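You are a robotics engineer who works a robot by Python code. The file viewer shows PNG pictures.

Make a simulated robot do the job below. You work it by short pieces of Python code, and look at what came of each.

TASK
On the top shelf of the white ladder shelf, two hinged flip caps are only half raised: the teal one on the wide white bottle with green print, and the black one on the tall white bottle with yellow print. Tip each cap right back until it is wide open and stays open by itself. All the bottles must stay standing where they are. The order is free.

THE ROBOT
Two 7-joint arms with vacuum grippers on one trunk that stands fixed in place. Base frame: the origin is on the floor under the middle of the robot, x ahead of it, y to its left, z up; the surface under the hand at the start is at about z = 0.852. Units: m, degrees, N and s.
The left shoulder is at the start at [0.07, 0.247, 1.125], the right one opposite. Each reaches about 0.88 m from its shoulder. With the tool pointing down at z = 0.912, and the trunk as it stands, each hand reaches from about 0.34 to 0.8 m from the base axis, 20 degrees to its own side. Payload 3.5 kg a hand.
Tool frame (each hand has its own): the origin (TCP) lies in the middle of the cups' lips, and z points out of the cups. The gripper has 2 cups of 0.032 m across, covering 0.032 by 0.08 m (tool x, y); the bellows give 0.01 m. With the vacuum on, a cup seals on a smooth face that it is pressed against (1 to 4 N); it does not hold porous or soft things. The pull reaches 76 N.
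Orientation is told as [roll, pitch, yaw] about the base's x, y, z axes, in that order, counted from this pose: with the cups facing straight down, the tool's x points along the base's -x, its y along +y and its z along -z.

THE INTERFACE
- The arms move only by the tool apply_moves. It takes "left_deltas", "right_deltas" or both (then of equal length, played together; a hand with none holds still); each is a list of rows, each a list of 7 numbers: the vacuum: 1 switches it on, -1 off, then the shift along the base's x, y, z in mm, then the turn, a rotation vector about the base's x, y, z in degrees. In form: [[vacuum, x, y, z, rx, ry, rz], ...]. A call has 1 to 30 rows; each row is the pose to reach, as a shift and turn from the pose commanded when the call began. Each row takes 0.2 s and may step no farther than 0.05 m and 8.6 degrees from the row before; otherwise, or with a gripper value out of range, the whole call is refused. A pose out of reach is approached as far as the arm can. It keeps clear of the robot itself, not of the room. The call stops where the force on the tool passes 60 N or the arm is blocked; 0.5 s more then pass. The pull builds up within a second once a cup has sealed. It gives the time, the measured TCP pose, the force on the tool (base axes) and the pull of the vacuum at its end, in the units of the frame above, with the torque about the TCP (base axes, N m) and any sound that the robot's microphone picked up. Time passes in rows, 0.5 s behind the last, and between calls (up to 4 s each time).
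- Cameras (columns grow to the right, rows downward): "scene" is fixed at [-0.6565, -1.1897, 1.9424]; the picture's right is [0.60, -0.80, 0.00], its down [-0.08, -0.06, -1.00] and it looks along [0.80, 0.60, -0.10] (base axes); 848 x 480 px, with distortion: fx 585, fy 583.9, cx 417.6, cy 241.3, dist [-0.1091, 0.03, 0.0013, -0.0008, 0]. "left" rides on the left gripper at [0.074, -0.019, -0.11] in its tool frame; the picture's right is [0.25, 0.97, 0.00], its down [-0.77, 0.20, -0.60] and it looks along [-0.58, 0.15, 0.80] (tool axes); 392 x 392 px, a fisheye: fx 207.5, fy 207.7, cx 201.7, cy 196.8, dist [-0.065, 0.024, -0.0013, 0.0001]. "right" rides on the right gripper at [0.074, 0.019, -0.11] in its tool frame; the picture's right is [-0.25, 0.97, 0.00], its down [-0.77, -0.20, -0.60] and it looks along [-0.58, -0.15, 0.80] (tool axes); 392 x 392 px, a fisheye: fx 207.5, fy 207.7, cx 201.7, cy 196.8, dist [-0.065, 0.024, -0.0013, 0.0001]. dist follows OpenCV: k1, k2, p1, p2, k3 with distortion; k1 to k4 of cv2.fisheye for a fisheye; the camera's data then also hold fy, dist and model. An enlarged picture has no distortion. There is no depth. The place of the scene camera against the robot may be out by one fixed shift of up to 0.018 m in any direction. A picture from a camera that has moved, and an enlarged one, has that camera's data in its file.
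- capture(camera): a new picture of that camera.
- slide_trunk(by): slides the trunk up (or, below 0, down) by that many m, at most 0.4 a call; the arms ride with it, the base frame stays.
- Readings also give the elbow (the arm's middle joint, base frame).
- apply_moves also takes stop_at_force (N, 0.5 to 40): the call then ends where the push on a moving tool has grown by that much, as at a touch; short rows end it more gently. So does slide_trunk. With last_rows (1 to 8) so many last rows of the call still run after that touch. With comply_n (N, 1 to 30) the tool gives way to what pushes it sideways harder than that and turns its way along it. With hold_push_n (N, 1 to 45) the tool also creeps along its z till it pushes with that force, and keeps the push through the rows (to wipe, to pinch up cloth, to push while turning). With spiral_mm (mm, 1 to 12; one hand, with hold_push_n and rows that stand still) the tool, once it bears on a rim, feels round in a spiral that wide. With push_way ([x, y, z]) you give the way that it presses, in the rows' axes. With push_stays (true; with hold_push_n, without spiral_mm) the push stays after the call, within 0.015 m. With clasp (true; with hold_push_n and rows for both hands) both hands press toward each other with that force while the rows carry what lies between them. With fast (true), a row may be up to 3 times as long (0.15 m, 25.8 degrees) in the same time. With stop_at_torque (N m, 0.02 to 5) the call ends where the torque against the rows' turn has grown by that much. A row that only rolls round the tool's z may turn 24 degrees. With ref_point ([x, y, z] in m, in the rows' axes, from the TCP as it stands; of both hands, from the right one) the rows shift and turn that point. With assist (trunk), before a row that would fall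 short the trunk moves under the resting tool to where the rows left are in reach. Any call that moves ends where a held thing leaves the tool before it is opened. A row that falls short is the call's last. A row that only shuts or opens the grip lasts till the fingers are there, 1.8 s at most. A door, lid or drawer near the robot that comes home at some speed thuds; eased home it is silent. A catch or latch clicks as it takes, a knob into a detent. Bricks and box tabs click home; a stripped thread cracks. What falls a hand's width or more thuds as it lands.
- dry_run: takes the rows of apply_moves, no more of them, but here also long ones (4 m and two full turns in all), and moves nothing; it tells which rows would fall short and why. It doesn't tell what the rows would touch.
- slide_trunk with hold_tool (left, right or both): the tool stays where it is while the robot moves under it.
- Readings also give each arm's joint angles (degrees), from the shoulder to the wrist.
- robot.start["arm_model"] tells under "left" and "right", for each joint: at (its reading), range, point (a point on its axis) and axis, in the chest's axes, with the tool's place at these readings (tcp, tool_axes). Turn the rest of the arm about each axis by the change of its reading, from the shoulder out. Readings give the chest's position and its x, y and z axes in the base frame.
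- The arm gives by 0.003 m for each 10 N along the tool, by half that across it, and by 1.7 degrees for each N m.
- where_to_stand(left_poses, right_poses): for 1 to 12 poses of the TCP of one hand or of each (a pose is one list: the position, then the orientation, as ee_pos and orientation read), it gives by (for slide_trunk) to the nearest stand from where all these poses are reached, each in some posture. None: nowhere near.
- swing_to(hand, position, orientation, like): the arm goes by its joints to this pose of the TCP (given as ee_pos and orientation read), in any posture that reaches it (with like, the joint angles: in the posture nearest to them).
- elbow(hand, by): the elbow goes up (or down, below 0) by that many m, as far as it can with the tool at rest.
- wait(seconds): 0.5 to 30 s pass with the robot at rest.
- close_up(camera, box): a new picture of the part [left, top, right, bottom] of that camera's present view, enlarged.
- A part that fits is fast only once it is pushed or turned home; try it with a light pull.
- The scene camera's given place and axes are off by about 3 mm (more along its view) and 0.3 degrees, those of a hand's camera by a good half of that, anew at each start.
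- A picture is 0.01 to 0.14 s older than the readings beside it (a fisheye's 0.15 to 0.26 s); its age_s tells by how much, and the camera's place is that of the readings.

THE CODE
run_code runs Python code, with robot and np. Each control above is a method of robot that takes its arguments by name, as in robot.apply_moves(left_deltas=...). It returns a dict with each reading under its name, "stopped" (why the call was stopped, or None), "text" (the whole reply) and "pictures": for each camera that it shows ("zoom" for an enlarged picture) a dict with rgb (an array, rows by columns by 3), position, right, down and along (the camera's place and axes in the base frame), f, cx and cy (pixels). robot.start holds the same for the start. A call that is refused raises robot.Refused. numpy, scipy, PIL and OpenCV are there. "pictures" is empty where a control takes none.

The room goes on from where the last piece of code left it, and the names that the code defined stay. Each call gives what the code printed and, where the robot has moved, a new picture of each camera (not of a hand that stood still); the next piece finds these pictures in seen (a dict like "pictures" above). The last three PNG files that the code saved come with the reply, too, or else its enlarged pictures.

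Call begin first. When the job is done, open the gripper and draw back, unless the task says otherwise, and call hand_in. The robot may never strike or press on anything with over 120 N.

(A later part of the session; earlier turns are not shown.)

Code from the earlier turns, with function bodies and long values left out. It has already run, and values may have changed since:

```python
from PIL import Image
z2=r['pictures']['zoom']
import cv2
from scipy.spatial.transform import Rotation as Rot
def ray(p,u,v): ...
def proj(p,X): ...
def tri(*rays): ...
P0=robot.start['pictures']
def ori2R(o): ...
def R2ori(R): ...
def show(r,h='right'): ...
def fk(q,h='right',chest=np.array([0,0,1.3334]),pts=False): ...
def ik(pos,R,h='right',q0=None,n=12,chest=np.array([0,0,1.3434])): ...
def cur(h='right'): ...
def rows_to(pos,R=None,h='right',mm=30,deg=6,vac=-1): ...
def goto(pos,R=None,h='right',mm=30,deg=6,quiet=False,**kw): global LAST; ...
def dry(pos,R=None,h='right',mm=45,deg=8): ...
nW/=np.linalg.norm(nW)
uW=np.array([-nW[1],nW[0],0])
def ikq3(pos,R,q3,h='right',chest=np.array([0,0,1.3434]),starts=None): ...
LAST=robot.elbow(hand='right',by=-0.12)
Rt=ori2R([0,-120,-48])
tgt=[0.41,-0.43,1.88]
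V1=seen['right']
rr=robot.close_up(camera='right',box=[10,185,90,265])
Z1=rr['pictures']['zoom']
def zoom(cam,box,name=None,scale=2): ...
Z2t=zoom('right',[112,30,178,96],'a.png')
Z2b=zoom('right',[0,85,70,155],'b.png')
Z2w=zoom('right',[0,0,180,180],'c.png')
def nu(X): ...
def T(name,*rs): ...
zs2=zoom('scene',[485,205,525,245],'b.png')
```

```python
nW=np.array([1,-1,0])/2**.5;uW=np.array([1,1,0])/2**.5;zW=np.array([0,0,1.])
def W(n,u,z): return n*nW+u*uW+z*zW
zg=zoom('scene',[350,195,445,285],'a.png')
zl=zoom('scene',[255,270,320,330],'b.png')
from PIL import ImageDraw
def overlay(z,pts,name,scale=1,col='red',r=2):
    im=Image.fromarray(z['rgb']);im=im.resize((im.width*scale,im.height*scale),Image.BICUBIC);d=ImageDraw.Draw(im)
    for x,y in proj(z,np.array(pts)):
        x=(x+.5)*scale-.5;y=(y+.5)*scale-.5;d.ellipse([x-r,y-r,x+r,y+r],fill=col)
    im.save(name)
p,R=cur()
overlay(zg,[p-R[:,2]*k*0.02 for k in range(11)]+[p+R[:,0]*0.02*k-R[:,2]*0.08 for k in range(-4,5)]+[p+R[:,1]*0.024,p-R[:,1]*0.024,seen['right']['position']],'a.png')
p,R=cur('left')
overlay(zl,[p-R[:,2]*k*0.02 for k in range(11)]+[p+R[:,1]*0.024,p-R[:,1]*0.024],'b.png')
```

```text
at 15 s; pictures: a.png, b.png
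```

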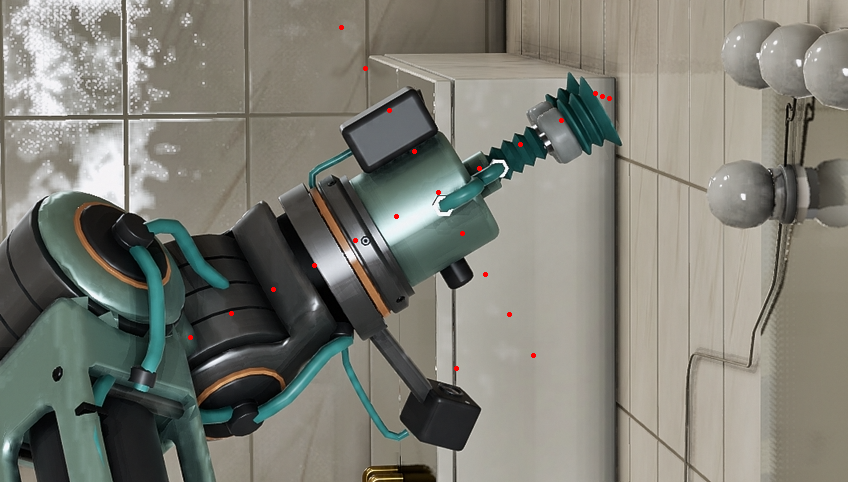

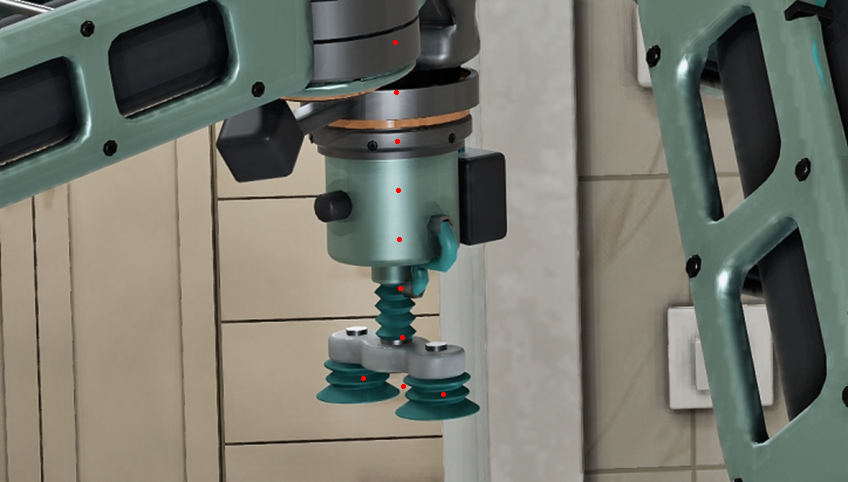

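```python
def mkR(yaw,up,roll):
    # yaw: degrees from n toward u ; up: pitch up ; roll 0 camera below, +90 camera on ? side
    h=np.cos(np.radians(yaw))*nW+np.sin(np.radians(yaw))*uW
    z=np.cos(np.radians(up))*h+np.sin(np.radians(up))*zW
    x=-(np.cos(np.radians(up))*zW-np.sin(np.radians(up))*h)
    R=np.stack([x,np.cross(z,x),z],1)
    return R@Rot.from_euler('z',roll,degrees=True).as_matrix()
for roll in (90,-90,180):
    R=mkR(0,15,roll);print('roll',roll,'tool x',nu(R[:,0]),'tool y',nu(R[:,1]))
CH=np.array([0,0,1.3345])
for name,pos,yaw,up in [('teal start',W(0.70,-0.06,1.90),0,15),('teal end',W(0.78,-0.06,1.895),0,15),('teal end',W(0.78,-0.06,1.895),0,10),('black start',W(0.77,-0.26,1.92),-10,20),('black end',W(0.77,-0.33,1.905),-10,20),('black end',W(0.77,-0.33,1.905),-10,30)]:
  for roll in (90,-90):
    print(name,up,roll,robot.where_to_stand(right_poses=[list(pos)+list(R2ori(mkR(yaw,up,roll)))])['text'])
    for q3 in (84,112,140):
        e,q=ikq3(pos,mkR(yaw,up,roll),q3,chest=CH,starts=[[150,40,50,60,50,0],[150,40,50,60,50,120],[150,40,50,60,50,-120]])
        print('    ',round(e,1),q.round(0))
```

```text
roll 90 tool x [-0.  1. -0.] tool y [-0.2588  0.      0.9659]
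roll -90 tool x [ 0. -1. -0.] tool y [ 0.2588  0.     -0.9659]
roll 180 tool x [-0.2588  0.      0.9659] tool y [ 0. -1.  0.]
teal start 15 90 by: 0.0
     0.0 [164.  41.  84.  59.  66.  49.  10.]
     0.0 [150.  43. 112.  60.  63.  64.  -7.]
     0.0 [133.  42. 140.  67.  43.  79. -39.]
teal start 15 -90 by: 0.0
     0.0 [ 164.   41.   84.   59.   66.   49. -170.]
     3.0 [150.  43. 112.  60.  62.  64. 171.]
     0.0 [133.  42. 140.  67.  43.  79. 141.]
teal end 15 90 by: 0.0
     0.0 [157.  42.  84.  48.  49.  44.  -4.]
     0.0 [144.  44. 112.  51.  40.  58. -27.]
     0.0 [128.  41. 140.  57.  15.  68. -63.]
teal end 15 -90 by: 0.0
     9.5 [156.  41.  84.  46.  47.  43. 171.]
     0.0 [144.  44. 112.  51.  40.  58. 153.]
     0.0 [128.  41. 140.  57.  15.  68. 117.]
teal end 10 90 by: 0.0
     0.0 [158.  36.  84.  38.  54.  41.  -4.]
     0.0 [147.  40. 112.  43.  45.  58. -25.]
     0.0 [132.  38. 140.  51.  18.  71. -63.]
teal end 10 -90 by: 0.0
     8.3 [157.  33.  84.  32.  53.  39. 171.]
     0.0 [147.  40. 112.  43.  45.  58. 155.]
     0.0 [132.  38. 140.  51.  18.  71. 117.]
black start 20 90 by: 0.0
     0.0 [168.  52.  84.  46.  39.  43. -28.]
     0.0 [154.  54. 112.  48.  30.  53. -50.]
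     0.0 [139.  51. 140.  52.  12.  60. -79.]
black start 20 -90 by: 0.0
     0.0 [168.  52.  84.  46.  39.  43. 152.]
     0.0 [154.  54. 112.  48.  30.  53. 130.]
     0.0 [139.  51. 140.  52.  12.  60. 101.]
black end 20 90 by: 0.0
     16.4 [169.  58.  84.  46.  33.  41. -36.]
     0.0 [159.  58. 112.  46.  33.  48. -54.]
     0.0 [144.  56. 140.  49.  20.  56. -77.]
black end 20 -90 by: 0.0
     16.4 [169.  58.  84.  46.  33.  41. 144.]
     0.0 [159.  58. 112.  46.  33.  48. 126.]
     0.0 [144.  56. 140.  49.  20.  56. 103.]
black end 30 90 by: 0.0
     3.8 [169.  65.  84.  55.  26.  36. -39.]
     0.0 [154.  64. 112.  55.  25.  41. -54.]
     0.0 [139.  61. 140.  56.  20.  46. -73.]
black end 30 -90 by: 0.0
     3.8 [169.  65.  84.  55.  26.  36. 141.]
     0.0 [154.  64. 112.  55.  25.  41. 126.]
     0.0 [139.  61. 140.  56.  20.  46. 107.]
at 15 s; pictures: scene
```

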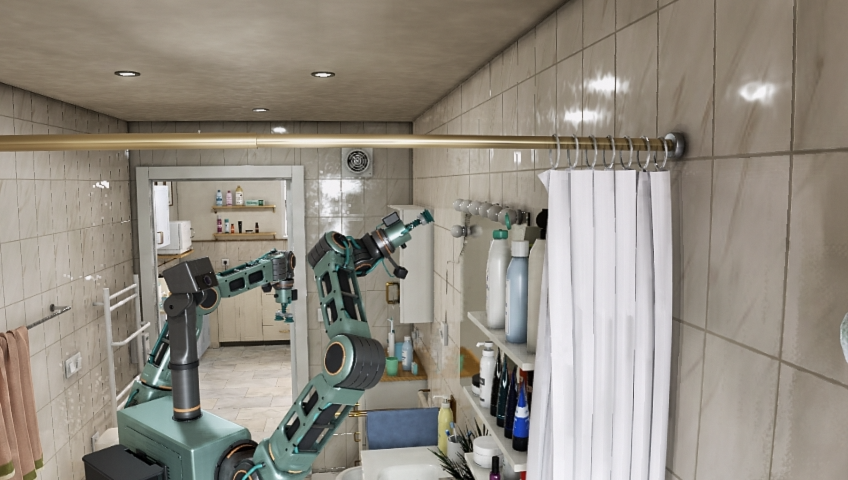

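```python
def showW(r=None):
    p,R=cur();print('TCP nu',nu(p),'z',nu(R[:,2]),'x',nu(R[:,0]),'elbow nu',nu(np.array(LAST['right_elbow'])))
showW()
tgt=W(0.655,-0.06,1.925);Rt=mkR(0,22,90)
dry(tgt,Rt,mm=20,deg=6)
```

```text
TCP nu [ 0.5945 -0.0112  1.8805] z [ 0.8641 -0.0435  0.5015] x [ 0.5008 -0.0262 -0.8652] elbow nu [ 0.4146 -0.2299  1.6203]
every row is in reach
at 15 s; pictures: scene
```

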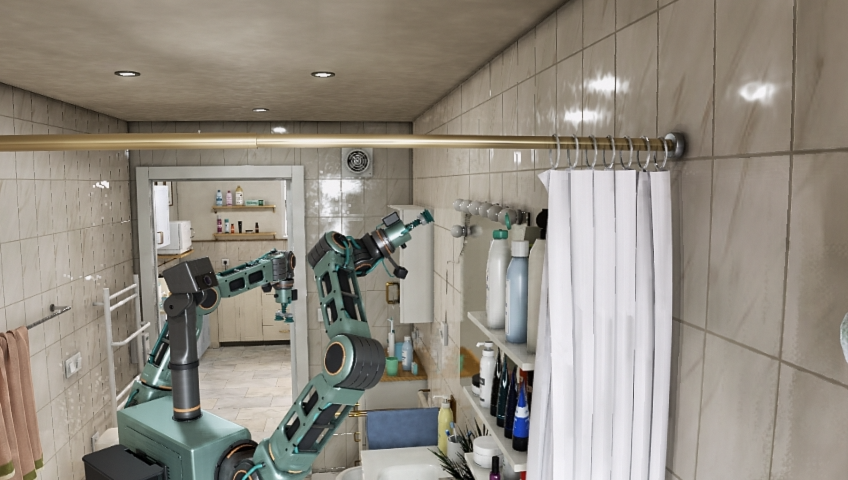

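```python
goto(tgt,Rt,mm=20,deg=6);showW()
def zoomat(cam,X,half,name=None):
    c=robot.capture(camera=cam)['pictures'][cam];u,v=proj(c,X)[0]
    H,Wd=c['rgb'].shape[:2]
    hx=half*(Wd/H)
    box=[max(0,u-hx),max(0,v-half),min(Wd,u+hx),min(H,v+half)]
    return zoom(cam,box,name)
TC=W(0.745,-0.061,1.86)
Z3t=zoomat('right',TC,33,'a.png')
S3=zoom('scene',[420,185,530,265],'b.png');P3=cur()
```

```text
stopped None t 18.8
  ee_pos [0.4189, -0.5033, 1.9251]
  orientation [112.3, 0.0, -135.0]
  wrist_force [0.2, -0.3, -0.5]
  torque [-0.02, 0.02, 0.02]
  joint angles [150.3, 43.8, 115.3, 67.6, 61.2, 67.5, -9.4]
  elbow [0.1949, -0.4733, 1.5816]
  chest [-0.0006, -0.0004, 1.335]
TCP nu [ 0.6521 -0.0597  1.9251] z [0.9252 0.     0.3795] x [-0.  1.  0.] elbow nu [ 0.4725 -0.1969  1.5816]
at 19 s; pictures: scene, right, a.png, b.png
```

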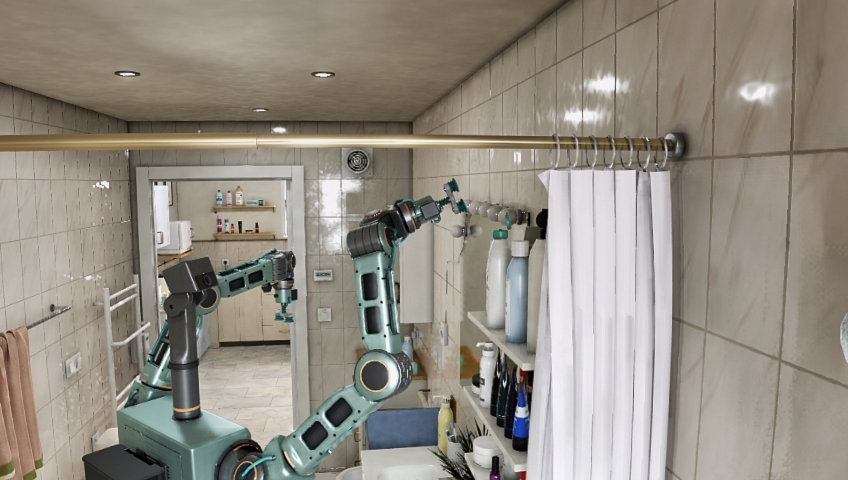

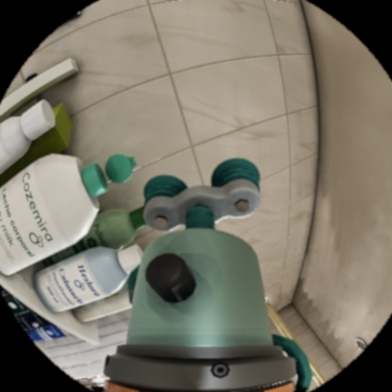

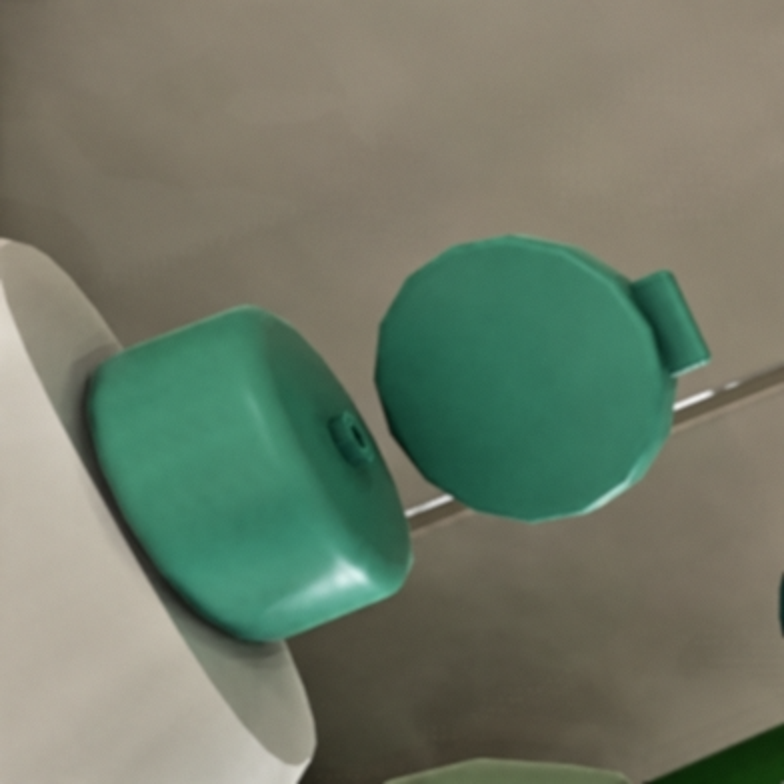

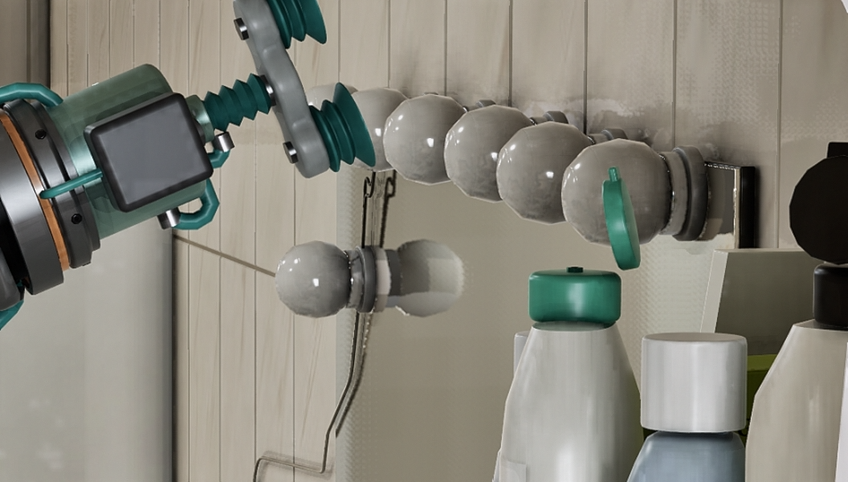

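```python
p,R=P3
lc=p-0.024*R[:,1]
print(proj(S3,[lc,lc-0.016*R[:,1],lc+0.016*R[:,1],p+0.008*R[:,1]]))
o,d=ray(S3,356,125);t=(lc-o)@d;SH=lc-(o+t*d);print('shift',SH,nu(SH))
def fix(z):
    z=dict(z);z['position']=np.array(z['position'])+SH;return z
S3f=fix(S3)
nz=T('nozzle',ray(Z3t,358/2,435/2),ray(S3f,575,267))
tb=T('tab',ray(Z3t,690/2,315/2),ray(S3f,613,168))
tb=T('tab',ray(Z3t,690/2,315/2),ray(Z2t,517/2,634/2),ray(Z1,286,191),ray(S3f,613,168))
T('tab hand only',ray(Z3t,690/2,315/2),ray(Z2t,517/2,634/2),ray(Z1,286,191))
T('black cap',ray(Z2w,342/2,605/2),ray(fix(z2),640,276))
T('black tab',ray(Z2w,408/2,674/2),ray(fix(z2),628,70))
```

```text
[[361.2695 112.5384]
 [377.2612 153.1747]
 [345.2203  71.7561]
 [329.1134  30.8269]]
shift [ 0.0011 -0.0015  0.0045] [ 0.0019 -0.0003  0.0045]
nozzle [ 0.4851 -0.5679  1.8509] nu [ 0.7446 -0.0586  1.8509] [0.0008, 0.0008]
tab [ 0.4895 -0.5805  1.8873] nu [ 0.7566 -0.0643  1.8873] [0.0005, 0.0005]
tab [ 0.4907 -0.5798  1.8881] nu [ 0.757  -0.0631  1.8881] [0.0013, 0.0034, 0.0029, 0.0014]
tab hand only [ 0.4911 -0.581   1.8891] nu [ 0.7581 -0.0636  1.8891] [0.0018, 0.0031, 0.0027]
black cap [ 0.337  -0.7449  1.8604] nu [ 0.765  -0.2885  1.8604] [0.0027, 0.0027]
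black tab [ 0.3211 -0.7482  1.907 ] nu [ 0.7561 -0.302   1.907 ] [0.0016, 0.0016]
at 19 s; pictures: none, as the robot has not moved
```

```python
def dirW(yaw): return np.cos(np.radians(yaw))*nW+np.sin(np.radians(yaw))*uW
def capmodel(m,th=None):
    C=m['C'];d=dirW(m['yaw']);s=np.cross(zW,d);r=m['r'];th=np.radians(m['th'] if th is None else th)
    a=np.linspace(0,2*np.pi,28,endpoint=False)
    top=[C+r*(np.cos(t)*d+np.sin(t)*s) for t in a]
    bot=[x-zW*m['h'] for x in top]
    H=C+d*m['a']+zW*m['hz']
    e=-np.cos(th)*d+np.sin(th)*zW; nn=np.sin(th)*d+np.cos(th)*zW
    l0=[H+e*(m['a']+r*np.cos(t))+s*r*np.sin(t) for t in a]
    l1=[x+nn*m['tk'] for x in l0]
    tab=[H+e*(m['a']+r+m['tab'])+nn*m['tk']/2+s*k*0.006 for k in (-1,0,1)]
    return top+bot,l0,l1+tab,H
def ov(z,m,name,th=None,scale=None,extra=None):
    scale=scale or (2 if z['rgb'].shape[1]<500 else 1)
    im=Image.fromarray(z['rgb']);im=im.resize((im.width*scale,im.height*scale),Image.BICUBIC);d=ImageDraw.Draw(im)
    A,B,Cc,H=capmodel(m,th)
    for pts,col in ((A,'yellow'),(B,'red'),(Cc,'cyan'),([H],'magenta'))+(((extra,'lime'),) if extra is not None else ()):
        for x,y in proj(z,np.array(pts)):
            x=(x+.5)*scale-.5;y=(y+.5)*scale-.5;d.ellipse([x-1.5,y-1.5,x+1.5,y+1.5],fill=col)
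    im.save(name)
TE=dict(C=W(0.7446,-0.0586,1.8488),yaw=-25,r=0.017,h=0.018,a=0.0185,hz=0.0005,th=77,tk=0.0055,tab=0.004)
ov(Z3t,TE,'a.png');ov(fix(zs2),TE,'b.png');ov(Z2t,TE,'c.png')
T('green cap top',ray(Z2w,515/2,510/2),ray(seen['right'],145,215))
```

```text
green cap top [ 0.4481 -0.6889  1.8622] nu [ 0.804  -0.1702  1.8622] [0.0029, 0.0029]
at 19 s; pictures: a.png, b.png, c.png
```

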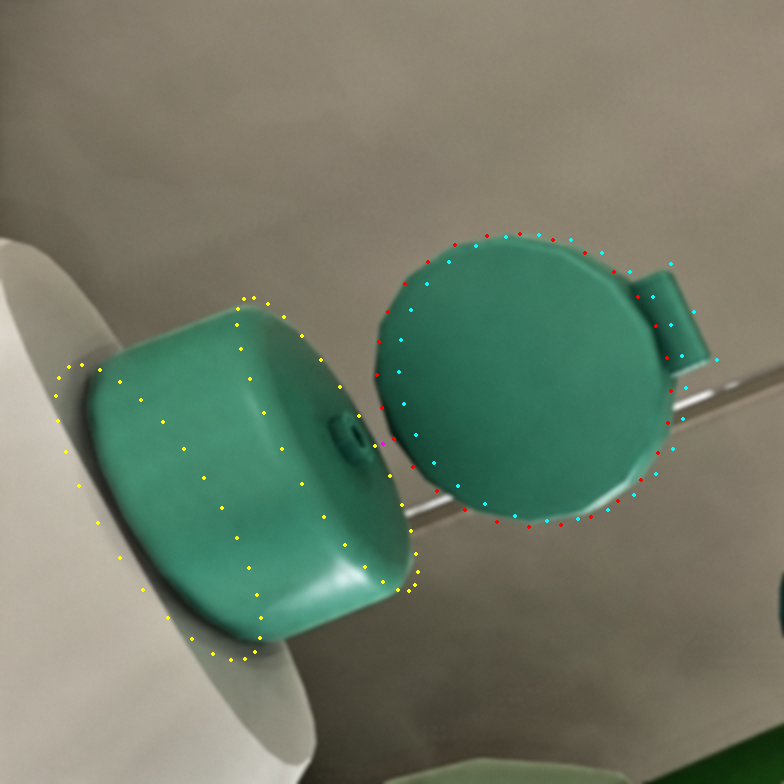

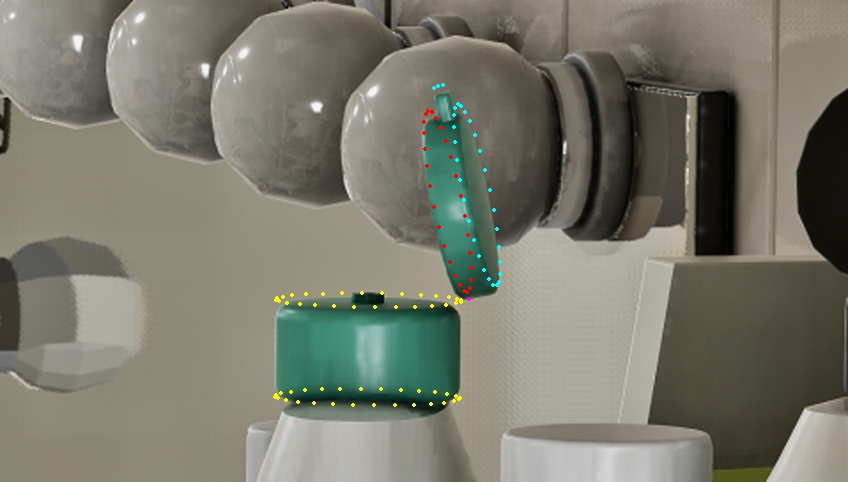

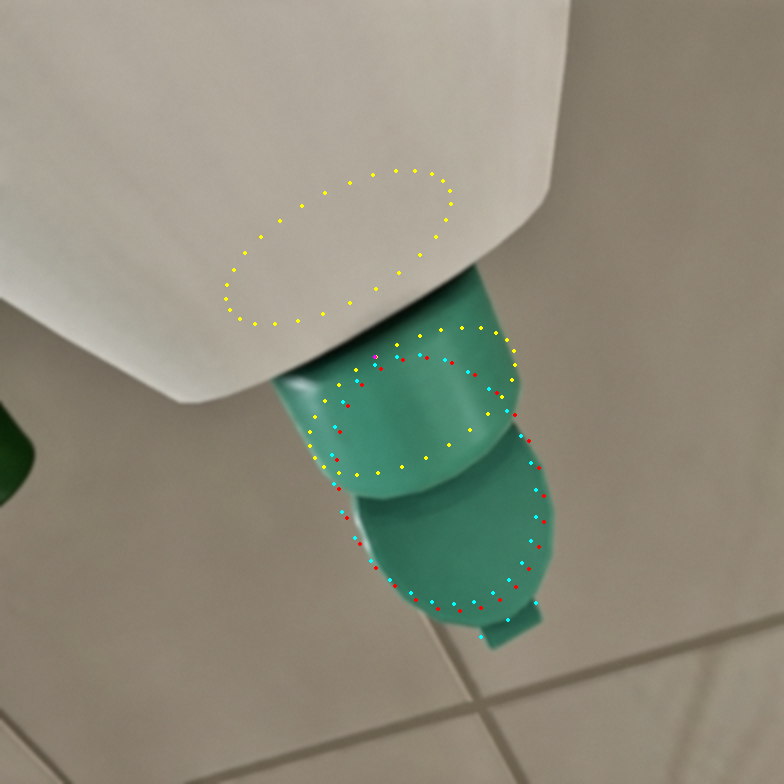

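```python
RT=mkR(-18,15,90)
def lipT(ang,rho=0.029,R=None):
    R=RT if R is None else R
    d=dirW(TE['yaw']);H=TE['C']+d*TE['a']+zW*TE['hz'];t=np.radians(ang)
    K=H+rho*(-np.cos(t)*d+np.sin(t)*zW)
    return K+0.040*R[:,1]
pre=lipT(77)-dirW(-25)*0.02
p0,Rc=cur();rv=np.degrees(Rot.from_matrix(RT@Rc.T).as_rotvec())
rows=rows_to(pre,RT,mm=20,deg=5)+[[-1]+list(map(float,np.r_[(lipT(a)-p0)*1000,rv])) for a in range(77,181,10)]
print(robot.dry_run(right_deltas=rows)['text'])
for a in (77,90,120,150,180):
    print(a,nu(lipT(a)),ikq3(lipT(a),RT,115,chest=CH,starts=[[150,40,50,60,50,0]]))
```

```text
every row is in reach
77 [ 0.7456 -0.0605  1.9162] (np.float64(3.4785316646129423e-13), array([136.3534,  37.174 , 115.    ,  52.1772,  -9.5022,  76.3425,
       -72.7414]))
90 [ 0.7515 -0.0632  1.9169] (np.float64(3.774978490787123e-13), array([136.5883,  37.0372, 115.    ,  50.6983,  -8.5394,  75.0825,
       -71.9343]))
120 [ 0.7647 -0.0693  1.9131] (np.float64(1.110656292237397e-12), array([136.3947,  37.6834, 115.    ,  49.3439,  -6.9746,  73.1196,
       -70.3032]))
150 [ 0.7743 -0.0738  1.9024] (np.float64(4.0016563773902905e-13), array([135.2703,  39.6473, 115.    ,  51.2554,  -5.8585,  72.9349,
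       -68.5939]))
180 [ 0.7778 -0.0755  1.8879] (np.float64(4.2785920536767435e-13), array([133.6055,  42.346 , 115.    ,  55.6659,  -4.9817,  74.424 ,
       -66.767 ]))
at 19 s; pictures: scene
```

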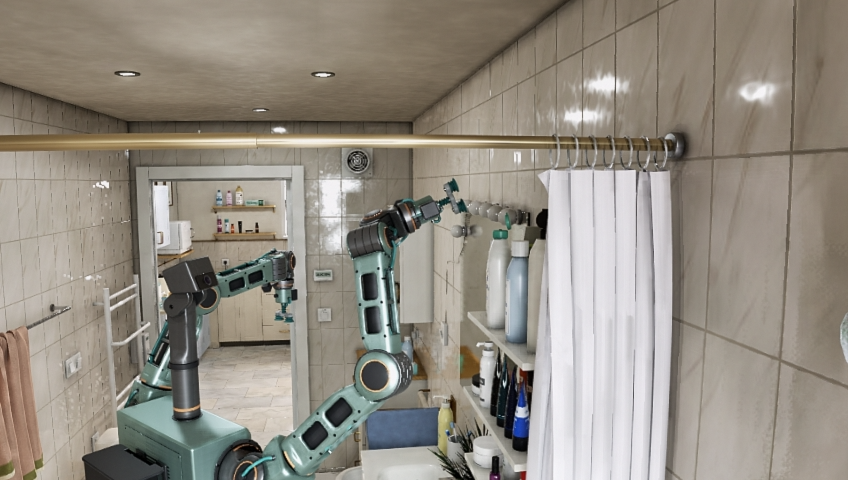

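```python
BASE_W=zoom('scene',[450,195,560,375])
BT=zoom('scene',[470,200,550,260])
goto(pre,RT,mm=10,deg=3);showW()
def lipnow():
    p,R=cur();return p-0.040*R[:,1]
def cupring():
    p,R=cur();c=p-0.024*R[:,1];return [c+0.016*(np.cos(t)*R[:,0]+np.sin(t)*R[:,1]) for t in np.linspace(0,2*np.pi,24,endpoint=False)]
def lookT(th=None):
    s=zoom('scene',[470,200,550,260]);ov(fix(s),TE,'a.png',th=th,extra=cupring())
    h=zoomat('right',TE['C']+dirW(-25)*0.02+zW*0.015,45);ov(h,TE,'b.png',th=th,extra=cupring())
    return s,h
s,h=lookT()
```

```text
stopped None t 20.9
  ee_pos [0.4757, -0.5533, 1.919]
  orientation [104.8, 0.0, -152.8]
  wrist_force [-0.2, -0.2, 1.3]
  torque [-0.01, 0.03, 0.0]
  joint angles [151.3, 35.5, 96.2, 47.6, 43.2, 71.8, -18.0]
  elbow [0.2135, -0.429, 1.6094]
  chest [-0.0008, -0.0005, 1.335]
TCP nu [ 0.7276 -0.0549  1.919 ] z [ 0.9205 -0.2956  0.2554] x [0.3057 0.9521 0.    ] elbow nu [ 0.4543 -0.1524  1.6094]
at 21 s; pictures: scene, right, a.png, b.png
```

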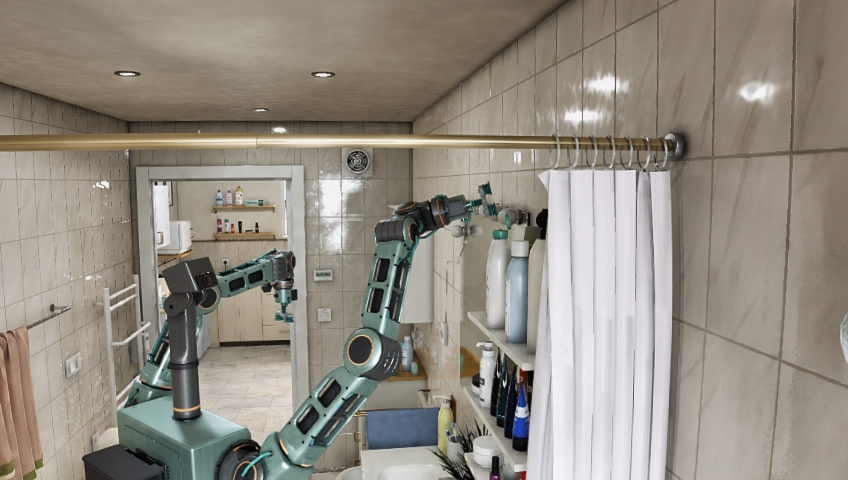

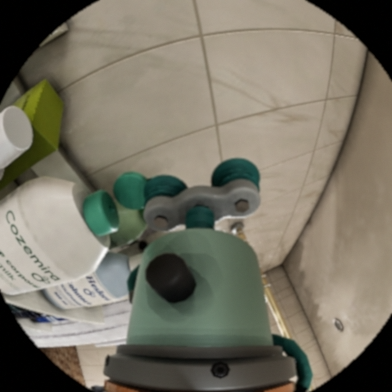

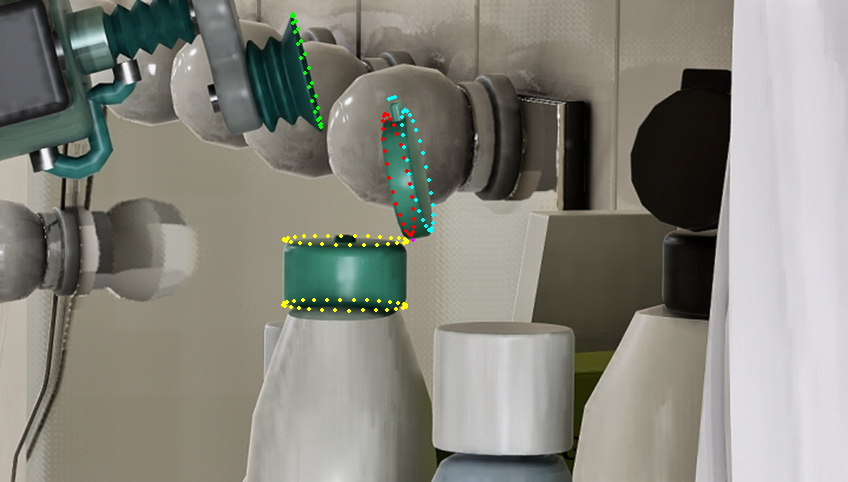

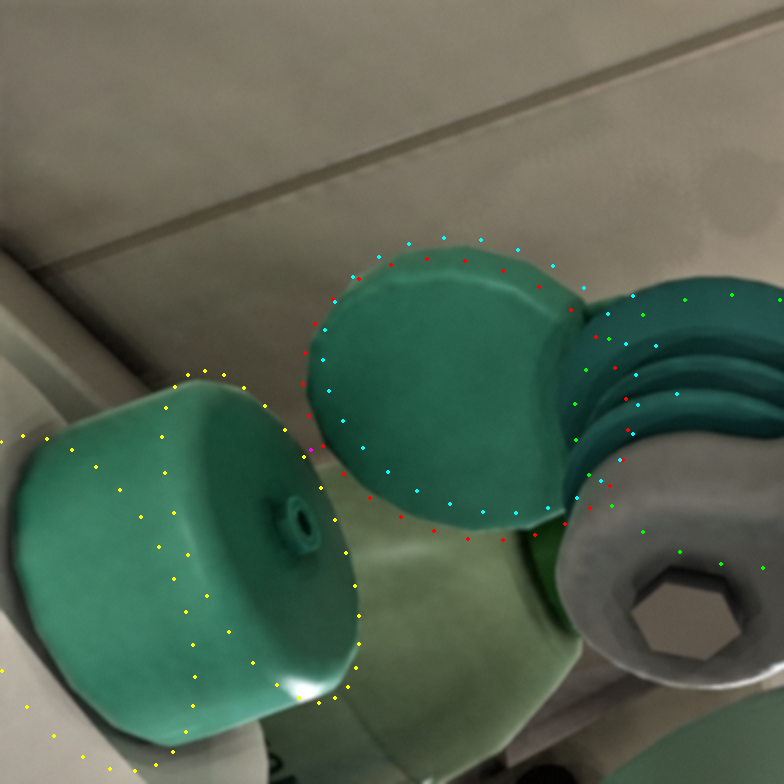

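```python
def path(pts,R=None,step=2.5,**kw):
    global LAST
    p0,Rc=cur();P=[p0]+list(pts);out=[]
    for a,b in zip(P[:-1],P[1:]):
        n=max(1,int(np.ceil(np.linalg.norm(b-a)*1000/step)))
        out+= [a+(b-a)*(i+1)/n for i in range(n)]
    assert len(out)<=30,len(out)
    rv=np.zeros(3) if R is None else np.degrees(Rot.from_matrix(R@Rc.T).as_rotvec())
    rows=[[-1]+list(map(float,np.r_[(x-p0)*1000,rv*(i+1)/len(out)])) for i,x in enumerate(out)]
    LAST=robot.apply_moves(right_deltas=rows,**kw);show(LAST);print('target',nu(P[-1]));showW()
    t=LAST['text'];print([l for l in t.split('\n') if 'sound' in l.lower() or 'click' in l.lower()])
def lipang(m=TE):
    d=dirW(m['yaw']);H=m['C']+d*m['a']+zW*m['hz'];v=lipnow()-H
    print('lip angle',np.degrees(np.arctan2(v[2],-v@d)).round(1),'rho',np.hypot(v[2],v@d).round(4),'side',(v@np.cross(zW,d)).round(4))
path([lipT(a,0.028) for a in (70,77,85,92,100)],step=2,stop_at_force=4);lipang()
s,h=lookT(100)
```

```text
stopped None t 24.7
  ee_pos [0.4895, -0.5792, 1.9131]
  orientation [104.8, -0.1, -152.8]
  wrist_force [0.7, -1.0, 0.4]
  torque [-0.02, 0.01, -0.01]
  joint angles [151.2, 36.1, 92.5, 44.2, 38.8, 67.1, -19.7]
  elbow [0.2182, -0.4313, 1.6064]
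  chest [-0.0006, -0.0004, 1.335]
target [ 0.7559 -0.0653  1.9155]
TCP nu [ 0.7557 -0.0634  1.9131] z [ 0.9207 -0.2951  0.2554] x [ 0.3057  0.9521 -0.0017] elbow nu [ 0.4593 -0.1507  1.6064]
[]
lip angle 98.4 rho 0.0254 side 0.0015
at 25 s; pictures: scene, right, a.png, b.png
```

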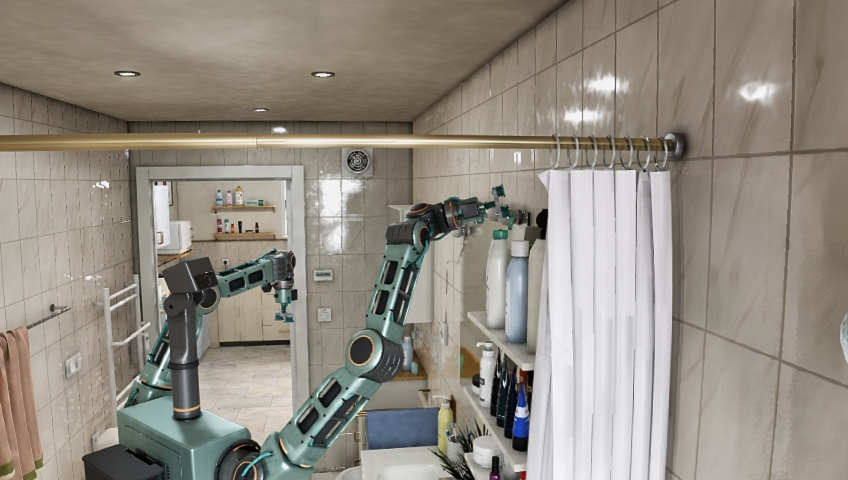

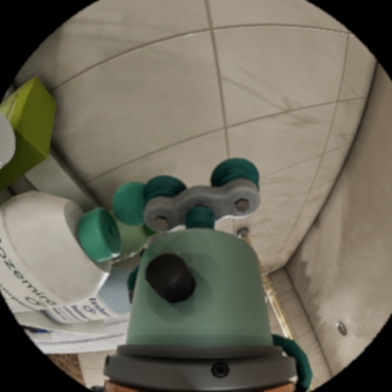

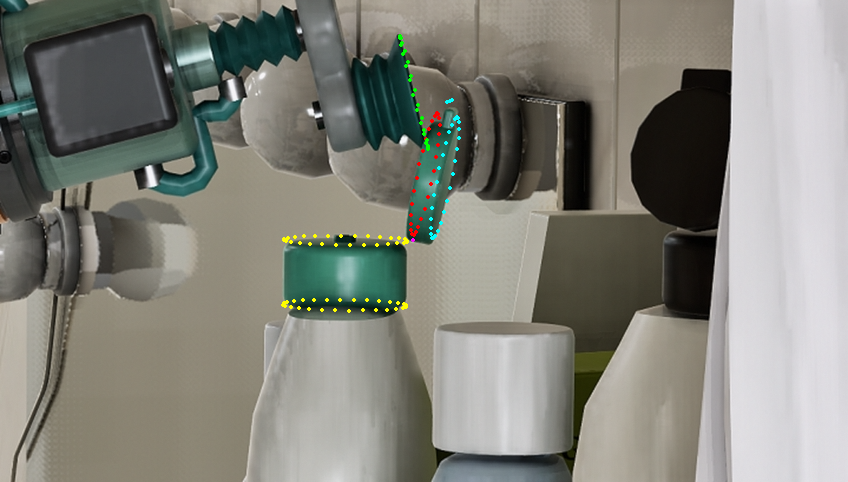

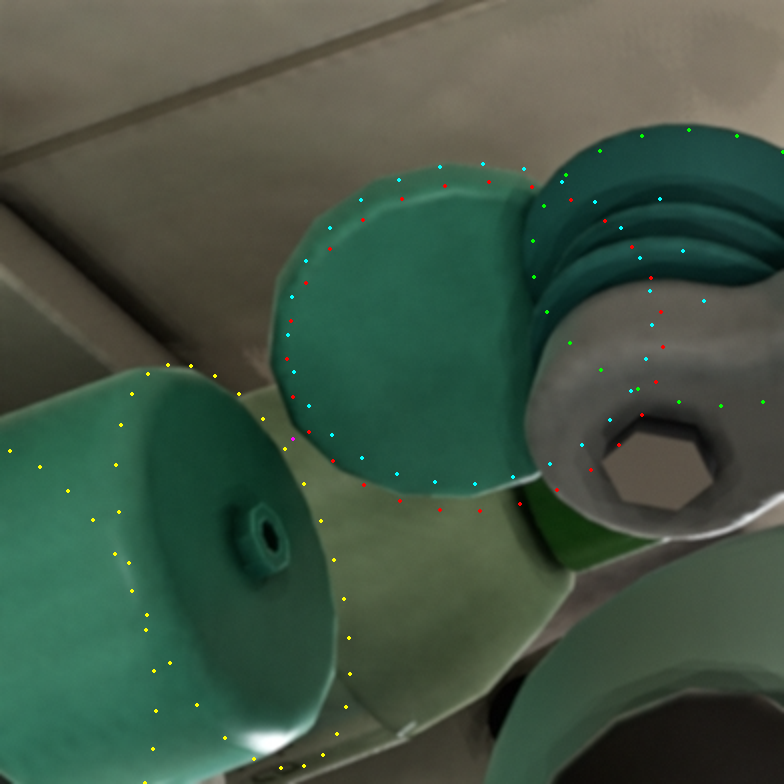

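```python
def shift(a,b,box,pad=25):
    x0,y0,x1,y1=box;A=cv2.cvtColor(a['rgb'],cv2.COLOR_RGB2GRAY).astype(np.float32);B=cv2.cvtColor(b['rgb'],cv2.COLOR_RGB2GRAY).astype(np.float32)
    m=cv2.matchTemplate(B[y0-pad:y1+pad,x0-pad:x1+pad],A[y0:y1,x0:x1],cv2.TM_CCOEFF_NORMED);_,mx,_,(x,y)=cv2.minMaxLoc(m)
    return x-pad,y-pad,round(mx,2)
def chk(s): print('cap shift px (3.6px/mm)',shift(BT,s,(270,255,400,350)))
chk(s)
path([lipT(a,0.028) for a in (107,114,121)],step=1.5,stop_at_force=4);lipang()
s,h=lookT(120);chk(s)
```

```text
cap shift px (3.6px/mm) (0, 0, 0.98)
stopped None t 27.2
  ee_pos [0.492, -0.59, 1.9124]
  orientation [104.9, -0.1, -152.9]
  wrist_force [-0.8, -0.3, -0.1]
  torque [-0.06, 0.02, -0.03]
  joint angles [151.2, 36.3, 91.3, 42.9, 37.4, 65.3, -20.4]
  elbow [0.2201, -0.4312, 1.6058]
  chest [-0.0005, -0.0004, 1.335]
target [ 0.7646 -0.0693  1.9119]
TCP nu [ 0.7651 -0.0693  1.9124] z [ 0.9197 -0.2966  0.2571] x [ 0.3074  0.9516 -0.0017] elbow nu [ 0.4605 -0.1493  1.6058]
[]
lip angle 121.2 rho 0.0286 side 0.0002
cap shift px (3.6px/mm) (0, 0, 0.98)
at 27 s; pictures: scene, right, a.png, b.png
```

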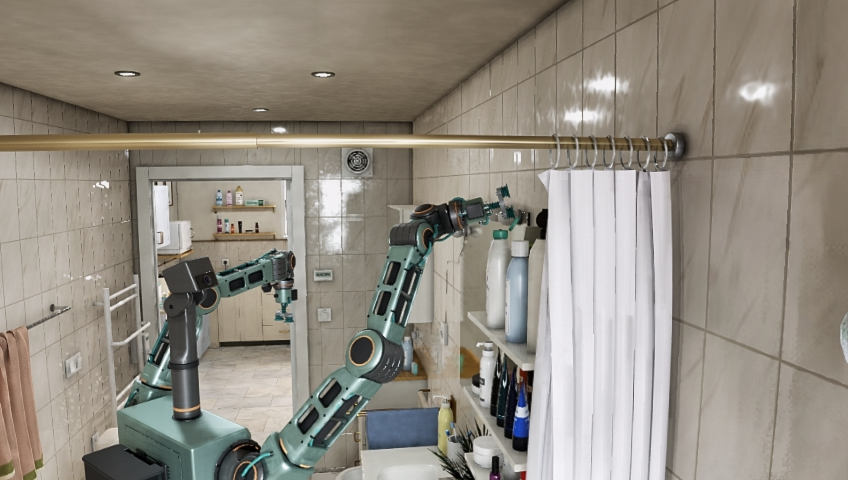

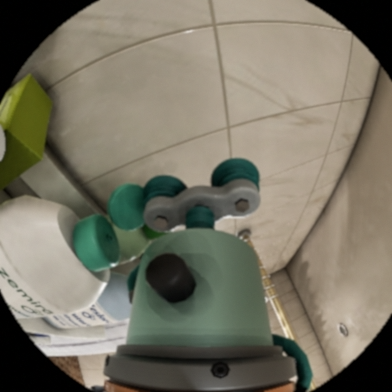

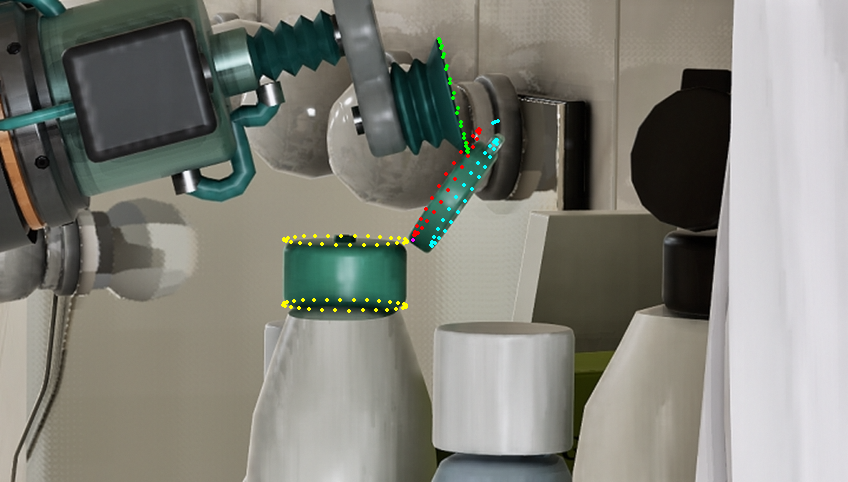

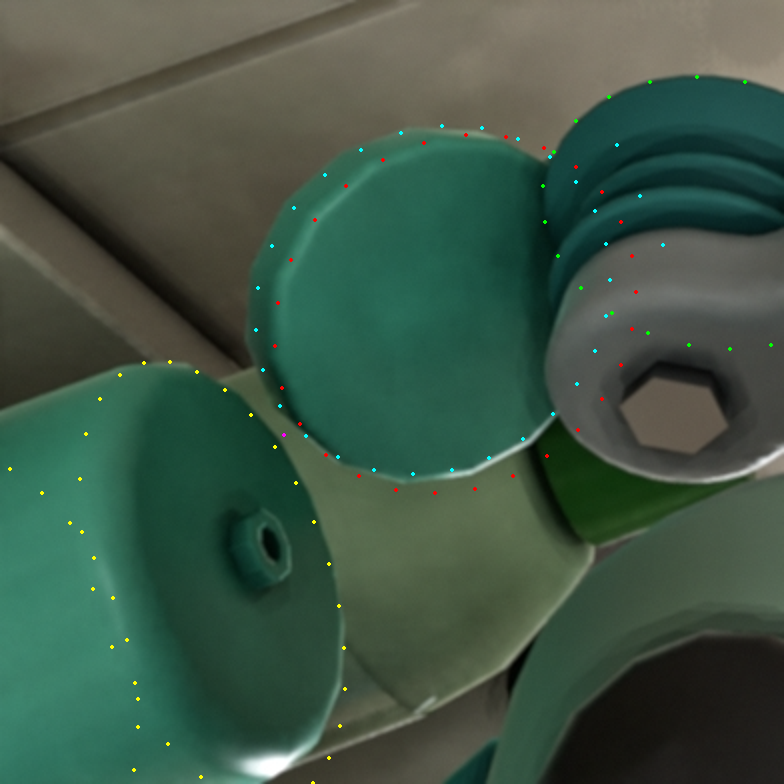

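```python
for a in (126,131,136,141):
    path([lipT(a,0.027)],step=1.2,stop_at_force=3);lipang()
    s=zoom('scene',[470,200,550,260]);d=shift(BT,s,(270,255,400,350));print(a,'shift',d)
    if LAST['stopped'] or abs(d[0])+abs(d[1])>=1:break
s,h=lookT(a+3)
```

```text
stopped None t 28.2
  ee_pos [0.4908, -0.5917, 1.9106]
  orientation [104.9, 0.0, -152.8]
  wrist_force [0.8, 0.0, -0.2]
  torque [-0.02, -0.03, -0.02]
  joint angles [151.2, 37.0, 91.4, 44.0, 37.8, 65.7, -20.0]
  elbow [0.217, -0.4358, 1.6047]
  chest [-0.0006, -0.0003, 1.335]
target [ 0.7659 -0.0699  1.9098]
TCP nu [ 0.7654 -0.0713  1.9106] z [ 0.9201 -0.2954  0.2571] x [ 0.3057  0.9521 -0.    ] elbow nu [ 0.4616 -0.1547  1.6047]
[]
lip angle 125.2 rho 0.0277 side -0.0015
126 shift (0, 0, 0.98)
stopped None t 29.1
  ee_pos [0.4954, -0.5939, 1.9074]
  orientation [104.9, 0.0, -152.9]
  wrist_force [0.4, -1.0, -0.2]
  torque [0.02, 0.01, 0.0]
  joint angles [150.9, 37.2, 91.2, 44.2, 37.6, 65.6, -19.8]
  elbow [0.2173, -0.4362, 1.6005]
  chest [-0.0005, -0.0004, 1.335]
target [ 0.7676 -0.0707  1.9083]
TCP nu [ 0.7703 -0.0697  1.9074] z [ 0.9196 -0.297   0.2571] x [ 0.3074  0.9516 -0.    ] elbow nu [ 0.4621 -0.1548  1.6005]
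[]
lip angle 135.3 rho 0.0276 side 0.0021
131 shift (0, 0, 0.97)
stopped None t 29.9
  ee_pos [0.4916, -0.593, 1.9074]
  orientation [104.8, 0.0, -152.8]
  wrist_force [0.2, -0.2, 0.2]
  torque [0.01, -0.01, 0.02]
  joint angles [151.0, 37.7, 91.5, 45.1, 38.2, 66.0, -19.4]
  elbow [0.2151, -0.4422, 1.603]
  chest [-0.0006, -0.0004, 1.335]
target [ 0.7691 -0.0714  1.9067]
TCP nu [ 0.7669 -0.0717  1.9074] z [ 0.9205 -0.2956  0.2554] x [0.3057 0.9521 0.    ] elbow nu [ 0.4648 -0.1606  1.603 ]
[]
lip angle 131.9 rho 0.0261 side -0.0012
136 shift (0, 0, 0.97)
stopped None t 31.2
  ee_pos [0.494, -0.5976, 1.9045]
  orientation [104.8, 0.1, -152.8]
  wrist_force [-0.8, -0.4, -0.2]
  torque [-0.01, -0.02, 0.01]
  joint angles [150.9, 38.2, 91.2, 45.4, 38.0, 65.8, -19.3]
  elbow [0.213, -0.4425, 1.5979]
  chest [-0.0006, -0.0005, 1.335]
target [ 0.7705 -0.0721  1.9049]
TCP nu [ 0.7719 -0.0733  1.9045] z [ 0.9204 -0.296   0.2554] x [0.3057 0.9521 0.0017] elbow nu [ 0.4635 -0.1623  1.5979]
[]
lip angle 143.8 rho 0.028 side -0.0004
141 shift (0, 0, 0.96)
at 31 s; pictures: scene, right, a.png, b.png
```

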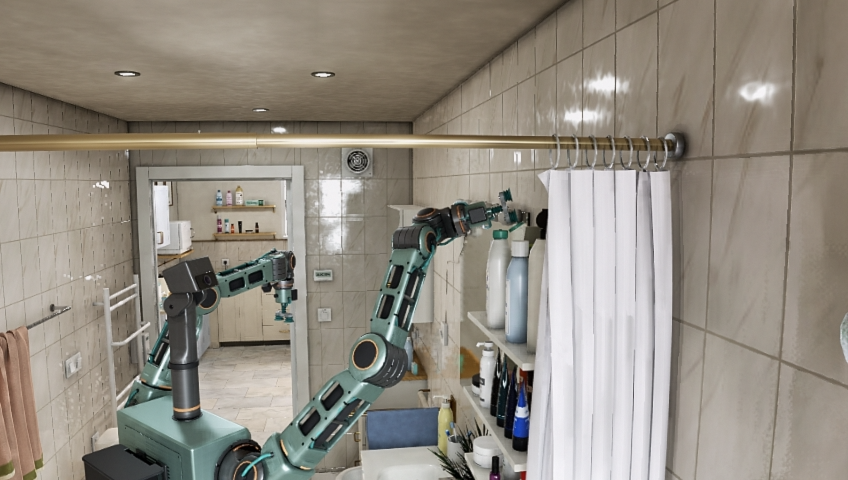

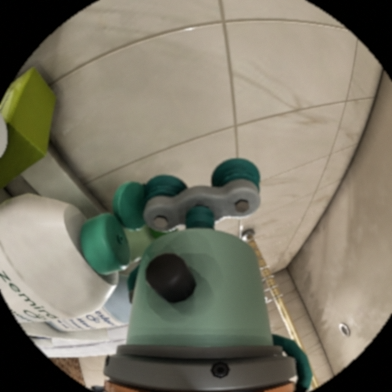

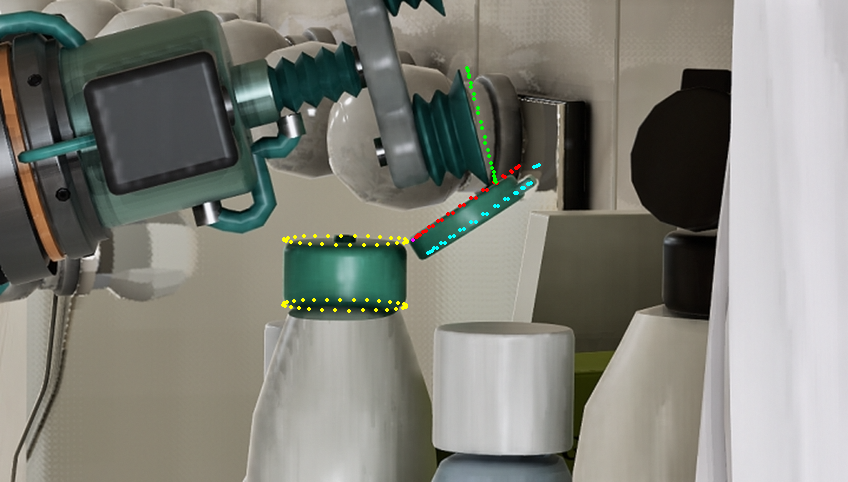

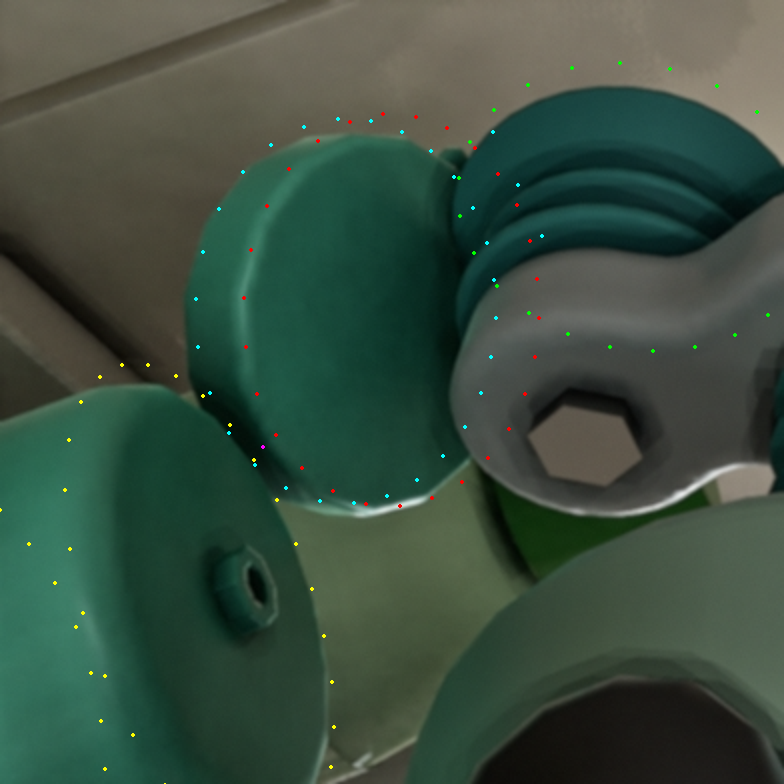

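```python
def rel(d,rv=(0,0,0),n=None,step=1.5,**kw):
    global LAST
    d=np.array(d,float)*1000;rv=np.array(rv,float)
    n=n or int(max(1,np.ceil(np.linalg.norm(d)/step),np.ceil(np.linalg.norm(rv)/1.5)))
    rows=[[-1]+list(map(float,np.r_[d,rv]*(i+1)/n)) for i in range(n)]
    LAST=robot.apply_moves(right_deltas=rows,**kw)
    print('stop',LAST['stopped'],'F',LAST['right_wrist_force'],'T',LAST['right_torque'],'TCP',nu(np.array(LAST['right_ee_pos'])),'q',LAST['right_joint angles'],[l for l in LAST['text'].split('\n') if 'sound' in l.lower() or 'click' in l.lower() or 'short' in l.lower()])
rel([0,0,0.004])
p,R=cur();ax=np.cross(zW,dirW(-18))
rv=ax*9
print('new z',nu(Rot.from_rotvec(np.radians(rv)).as_matrix()@R[:,2]))
ref=list(map(float,-0.04*R[:,1]))
print(robot.dry_run(right_deltas=[[-1]+list(map(float,np.r_[(Rot.from_rotvec(np.radians(rv)).as_matrix()@(0.04*R[:,1])-0.04*R[:,1])*1000,rv]))])['text'])
s,h=lookT(147)
```

```text
stop None F [-0.1, 0.8, -0.1] T [-0.03, 0.0, -0.01] TCP [ 0.7726 -0.0723  1.9075] q [151.0, 37.2, 90.7, 43.4, 37.1, 64.8, -20.1] []
new z [ 0.9474 -0.3038  0.1011]
every row is in reach
at 32 s; pictures: scene, right, a.png, b.png
```

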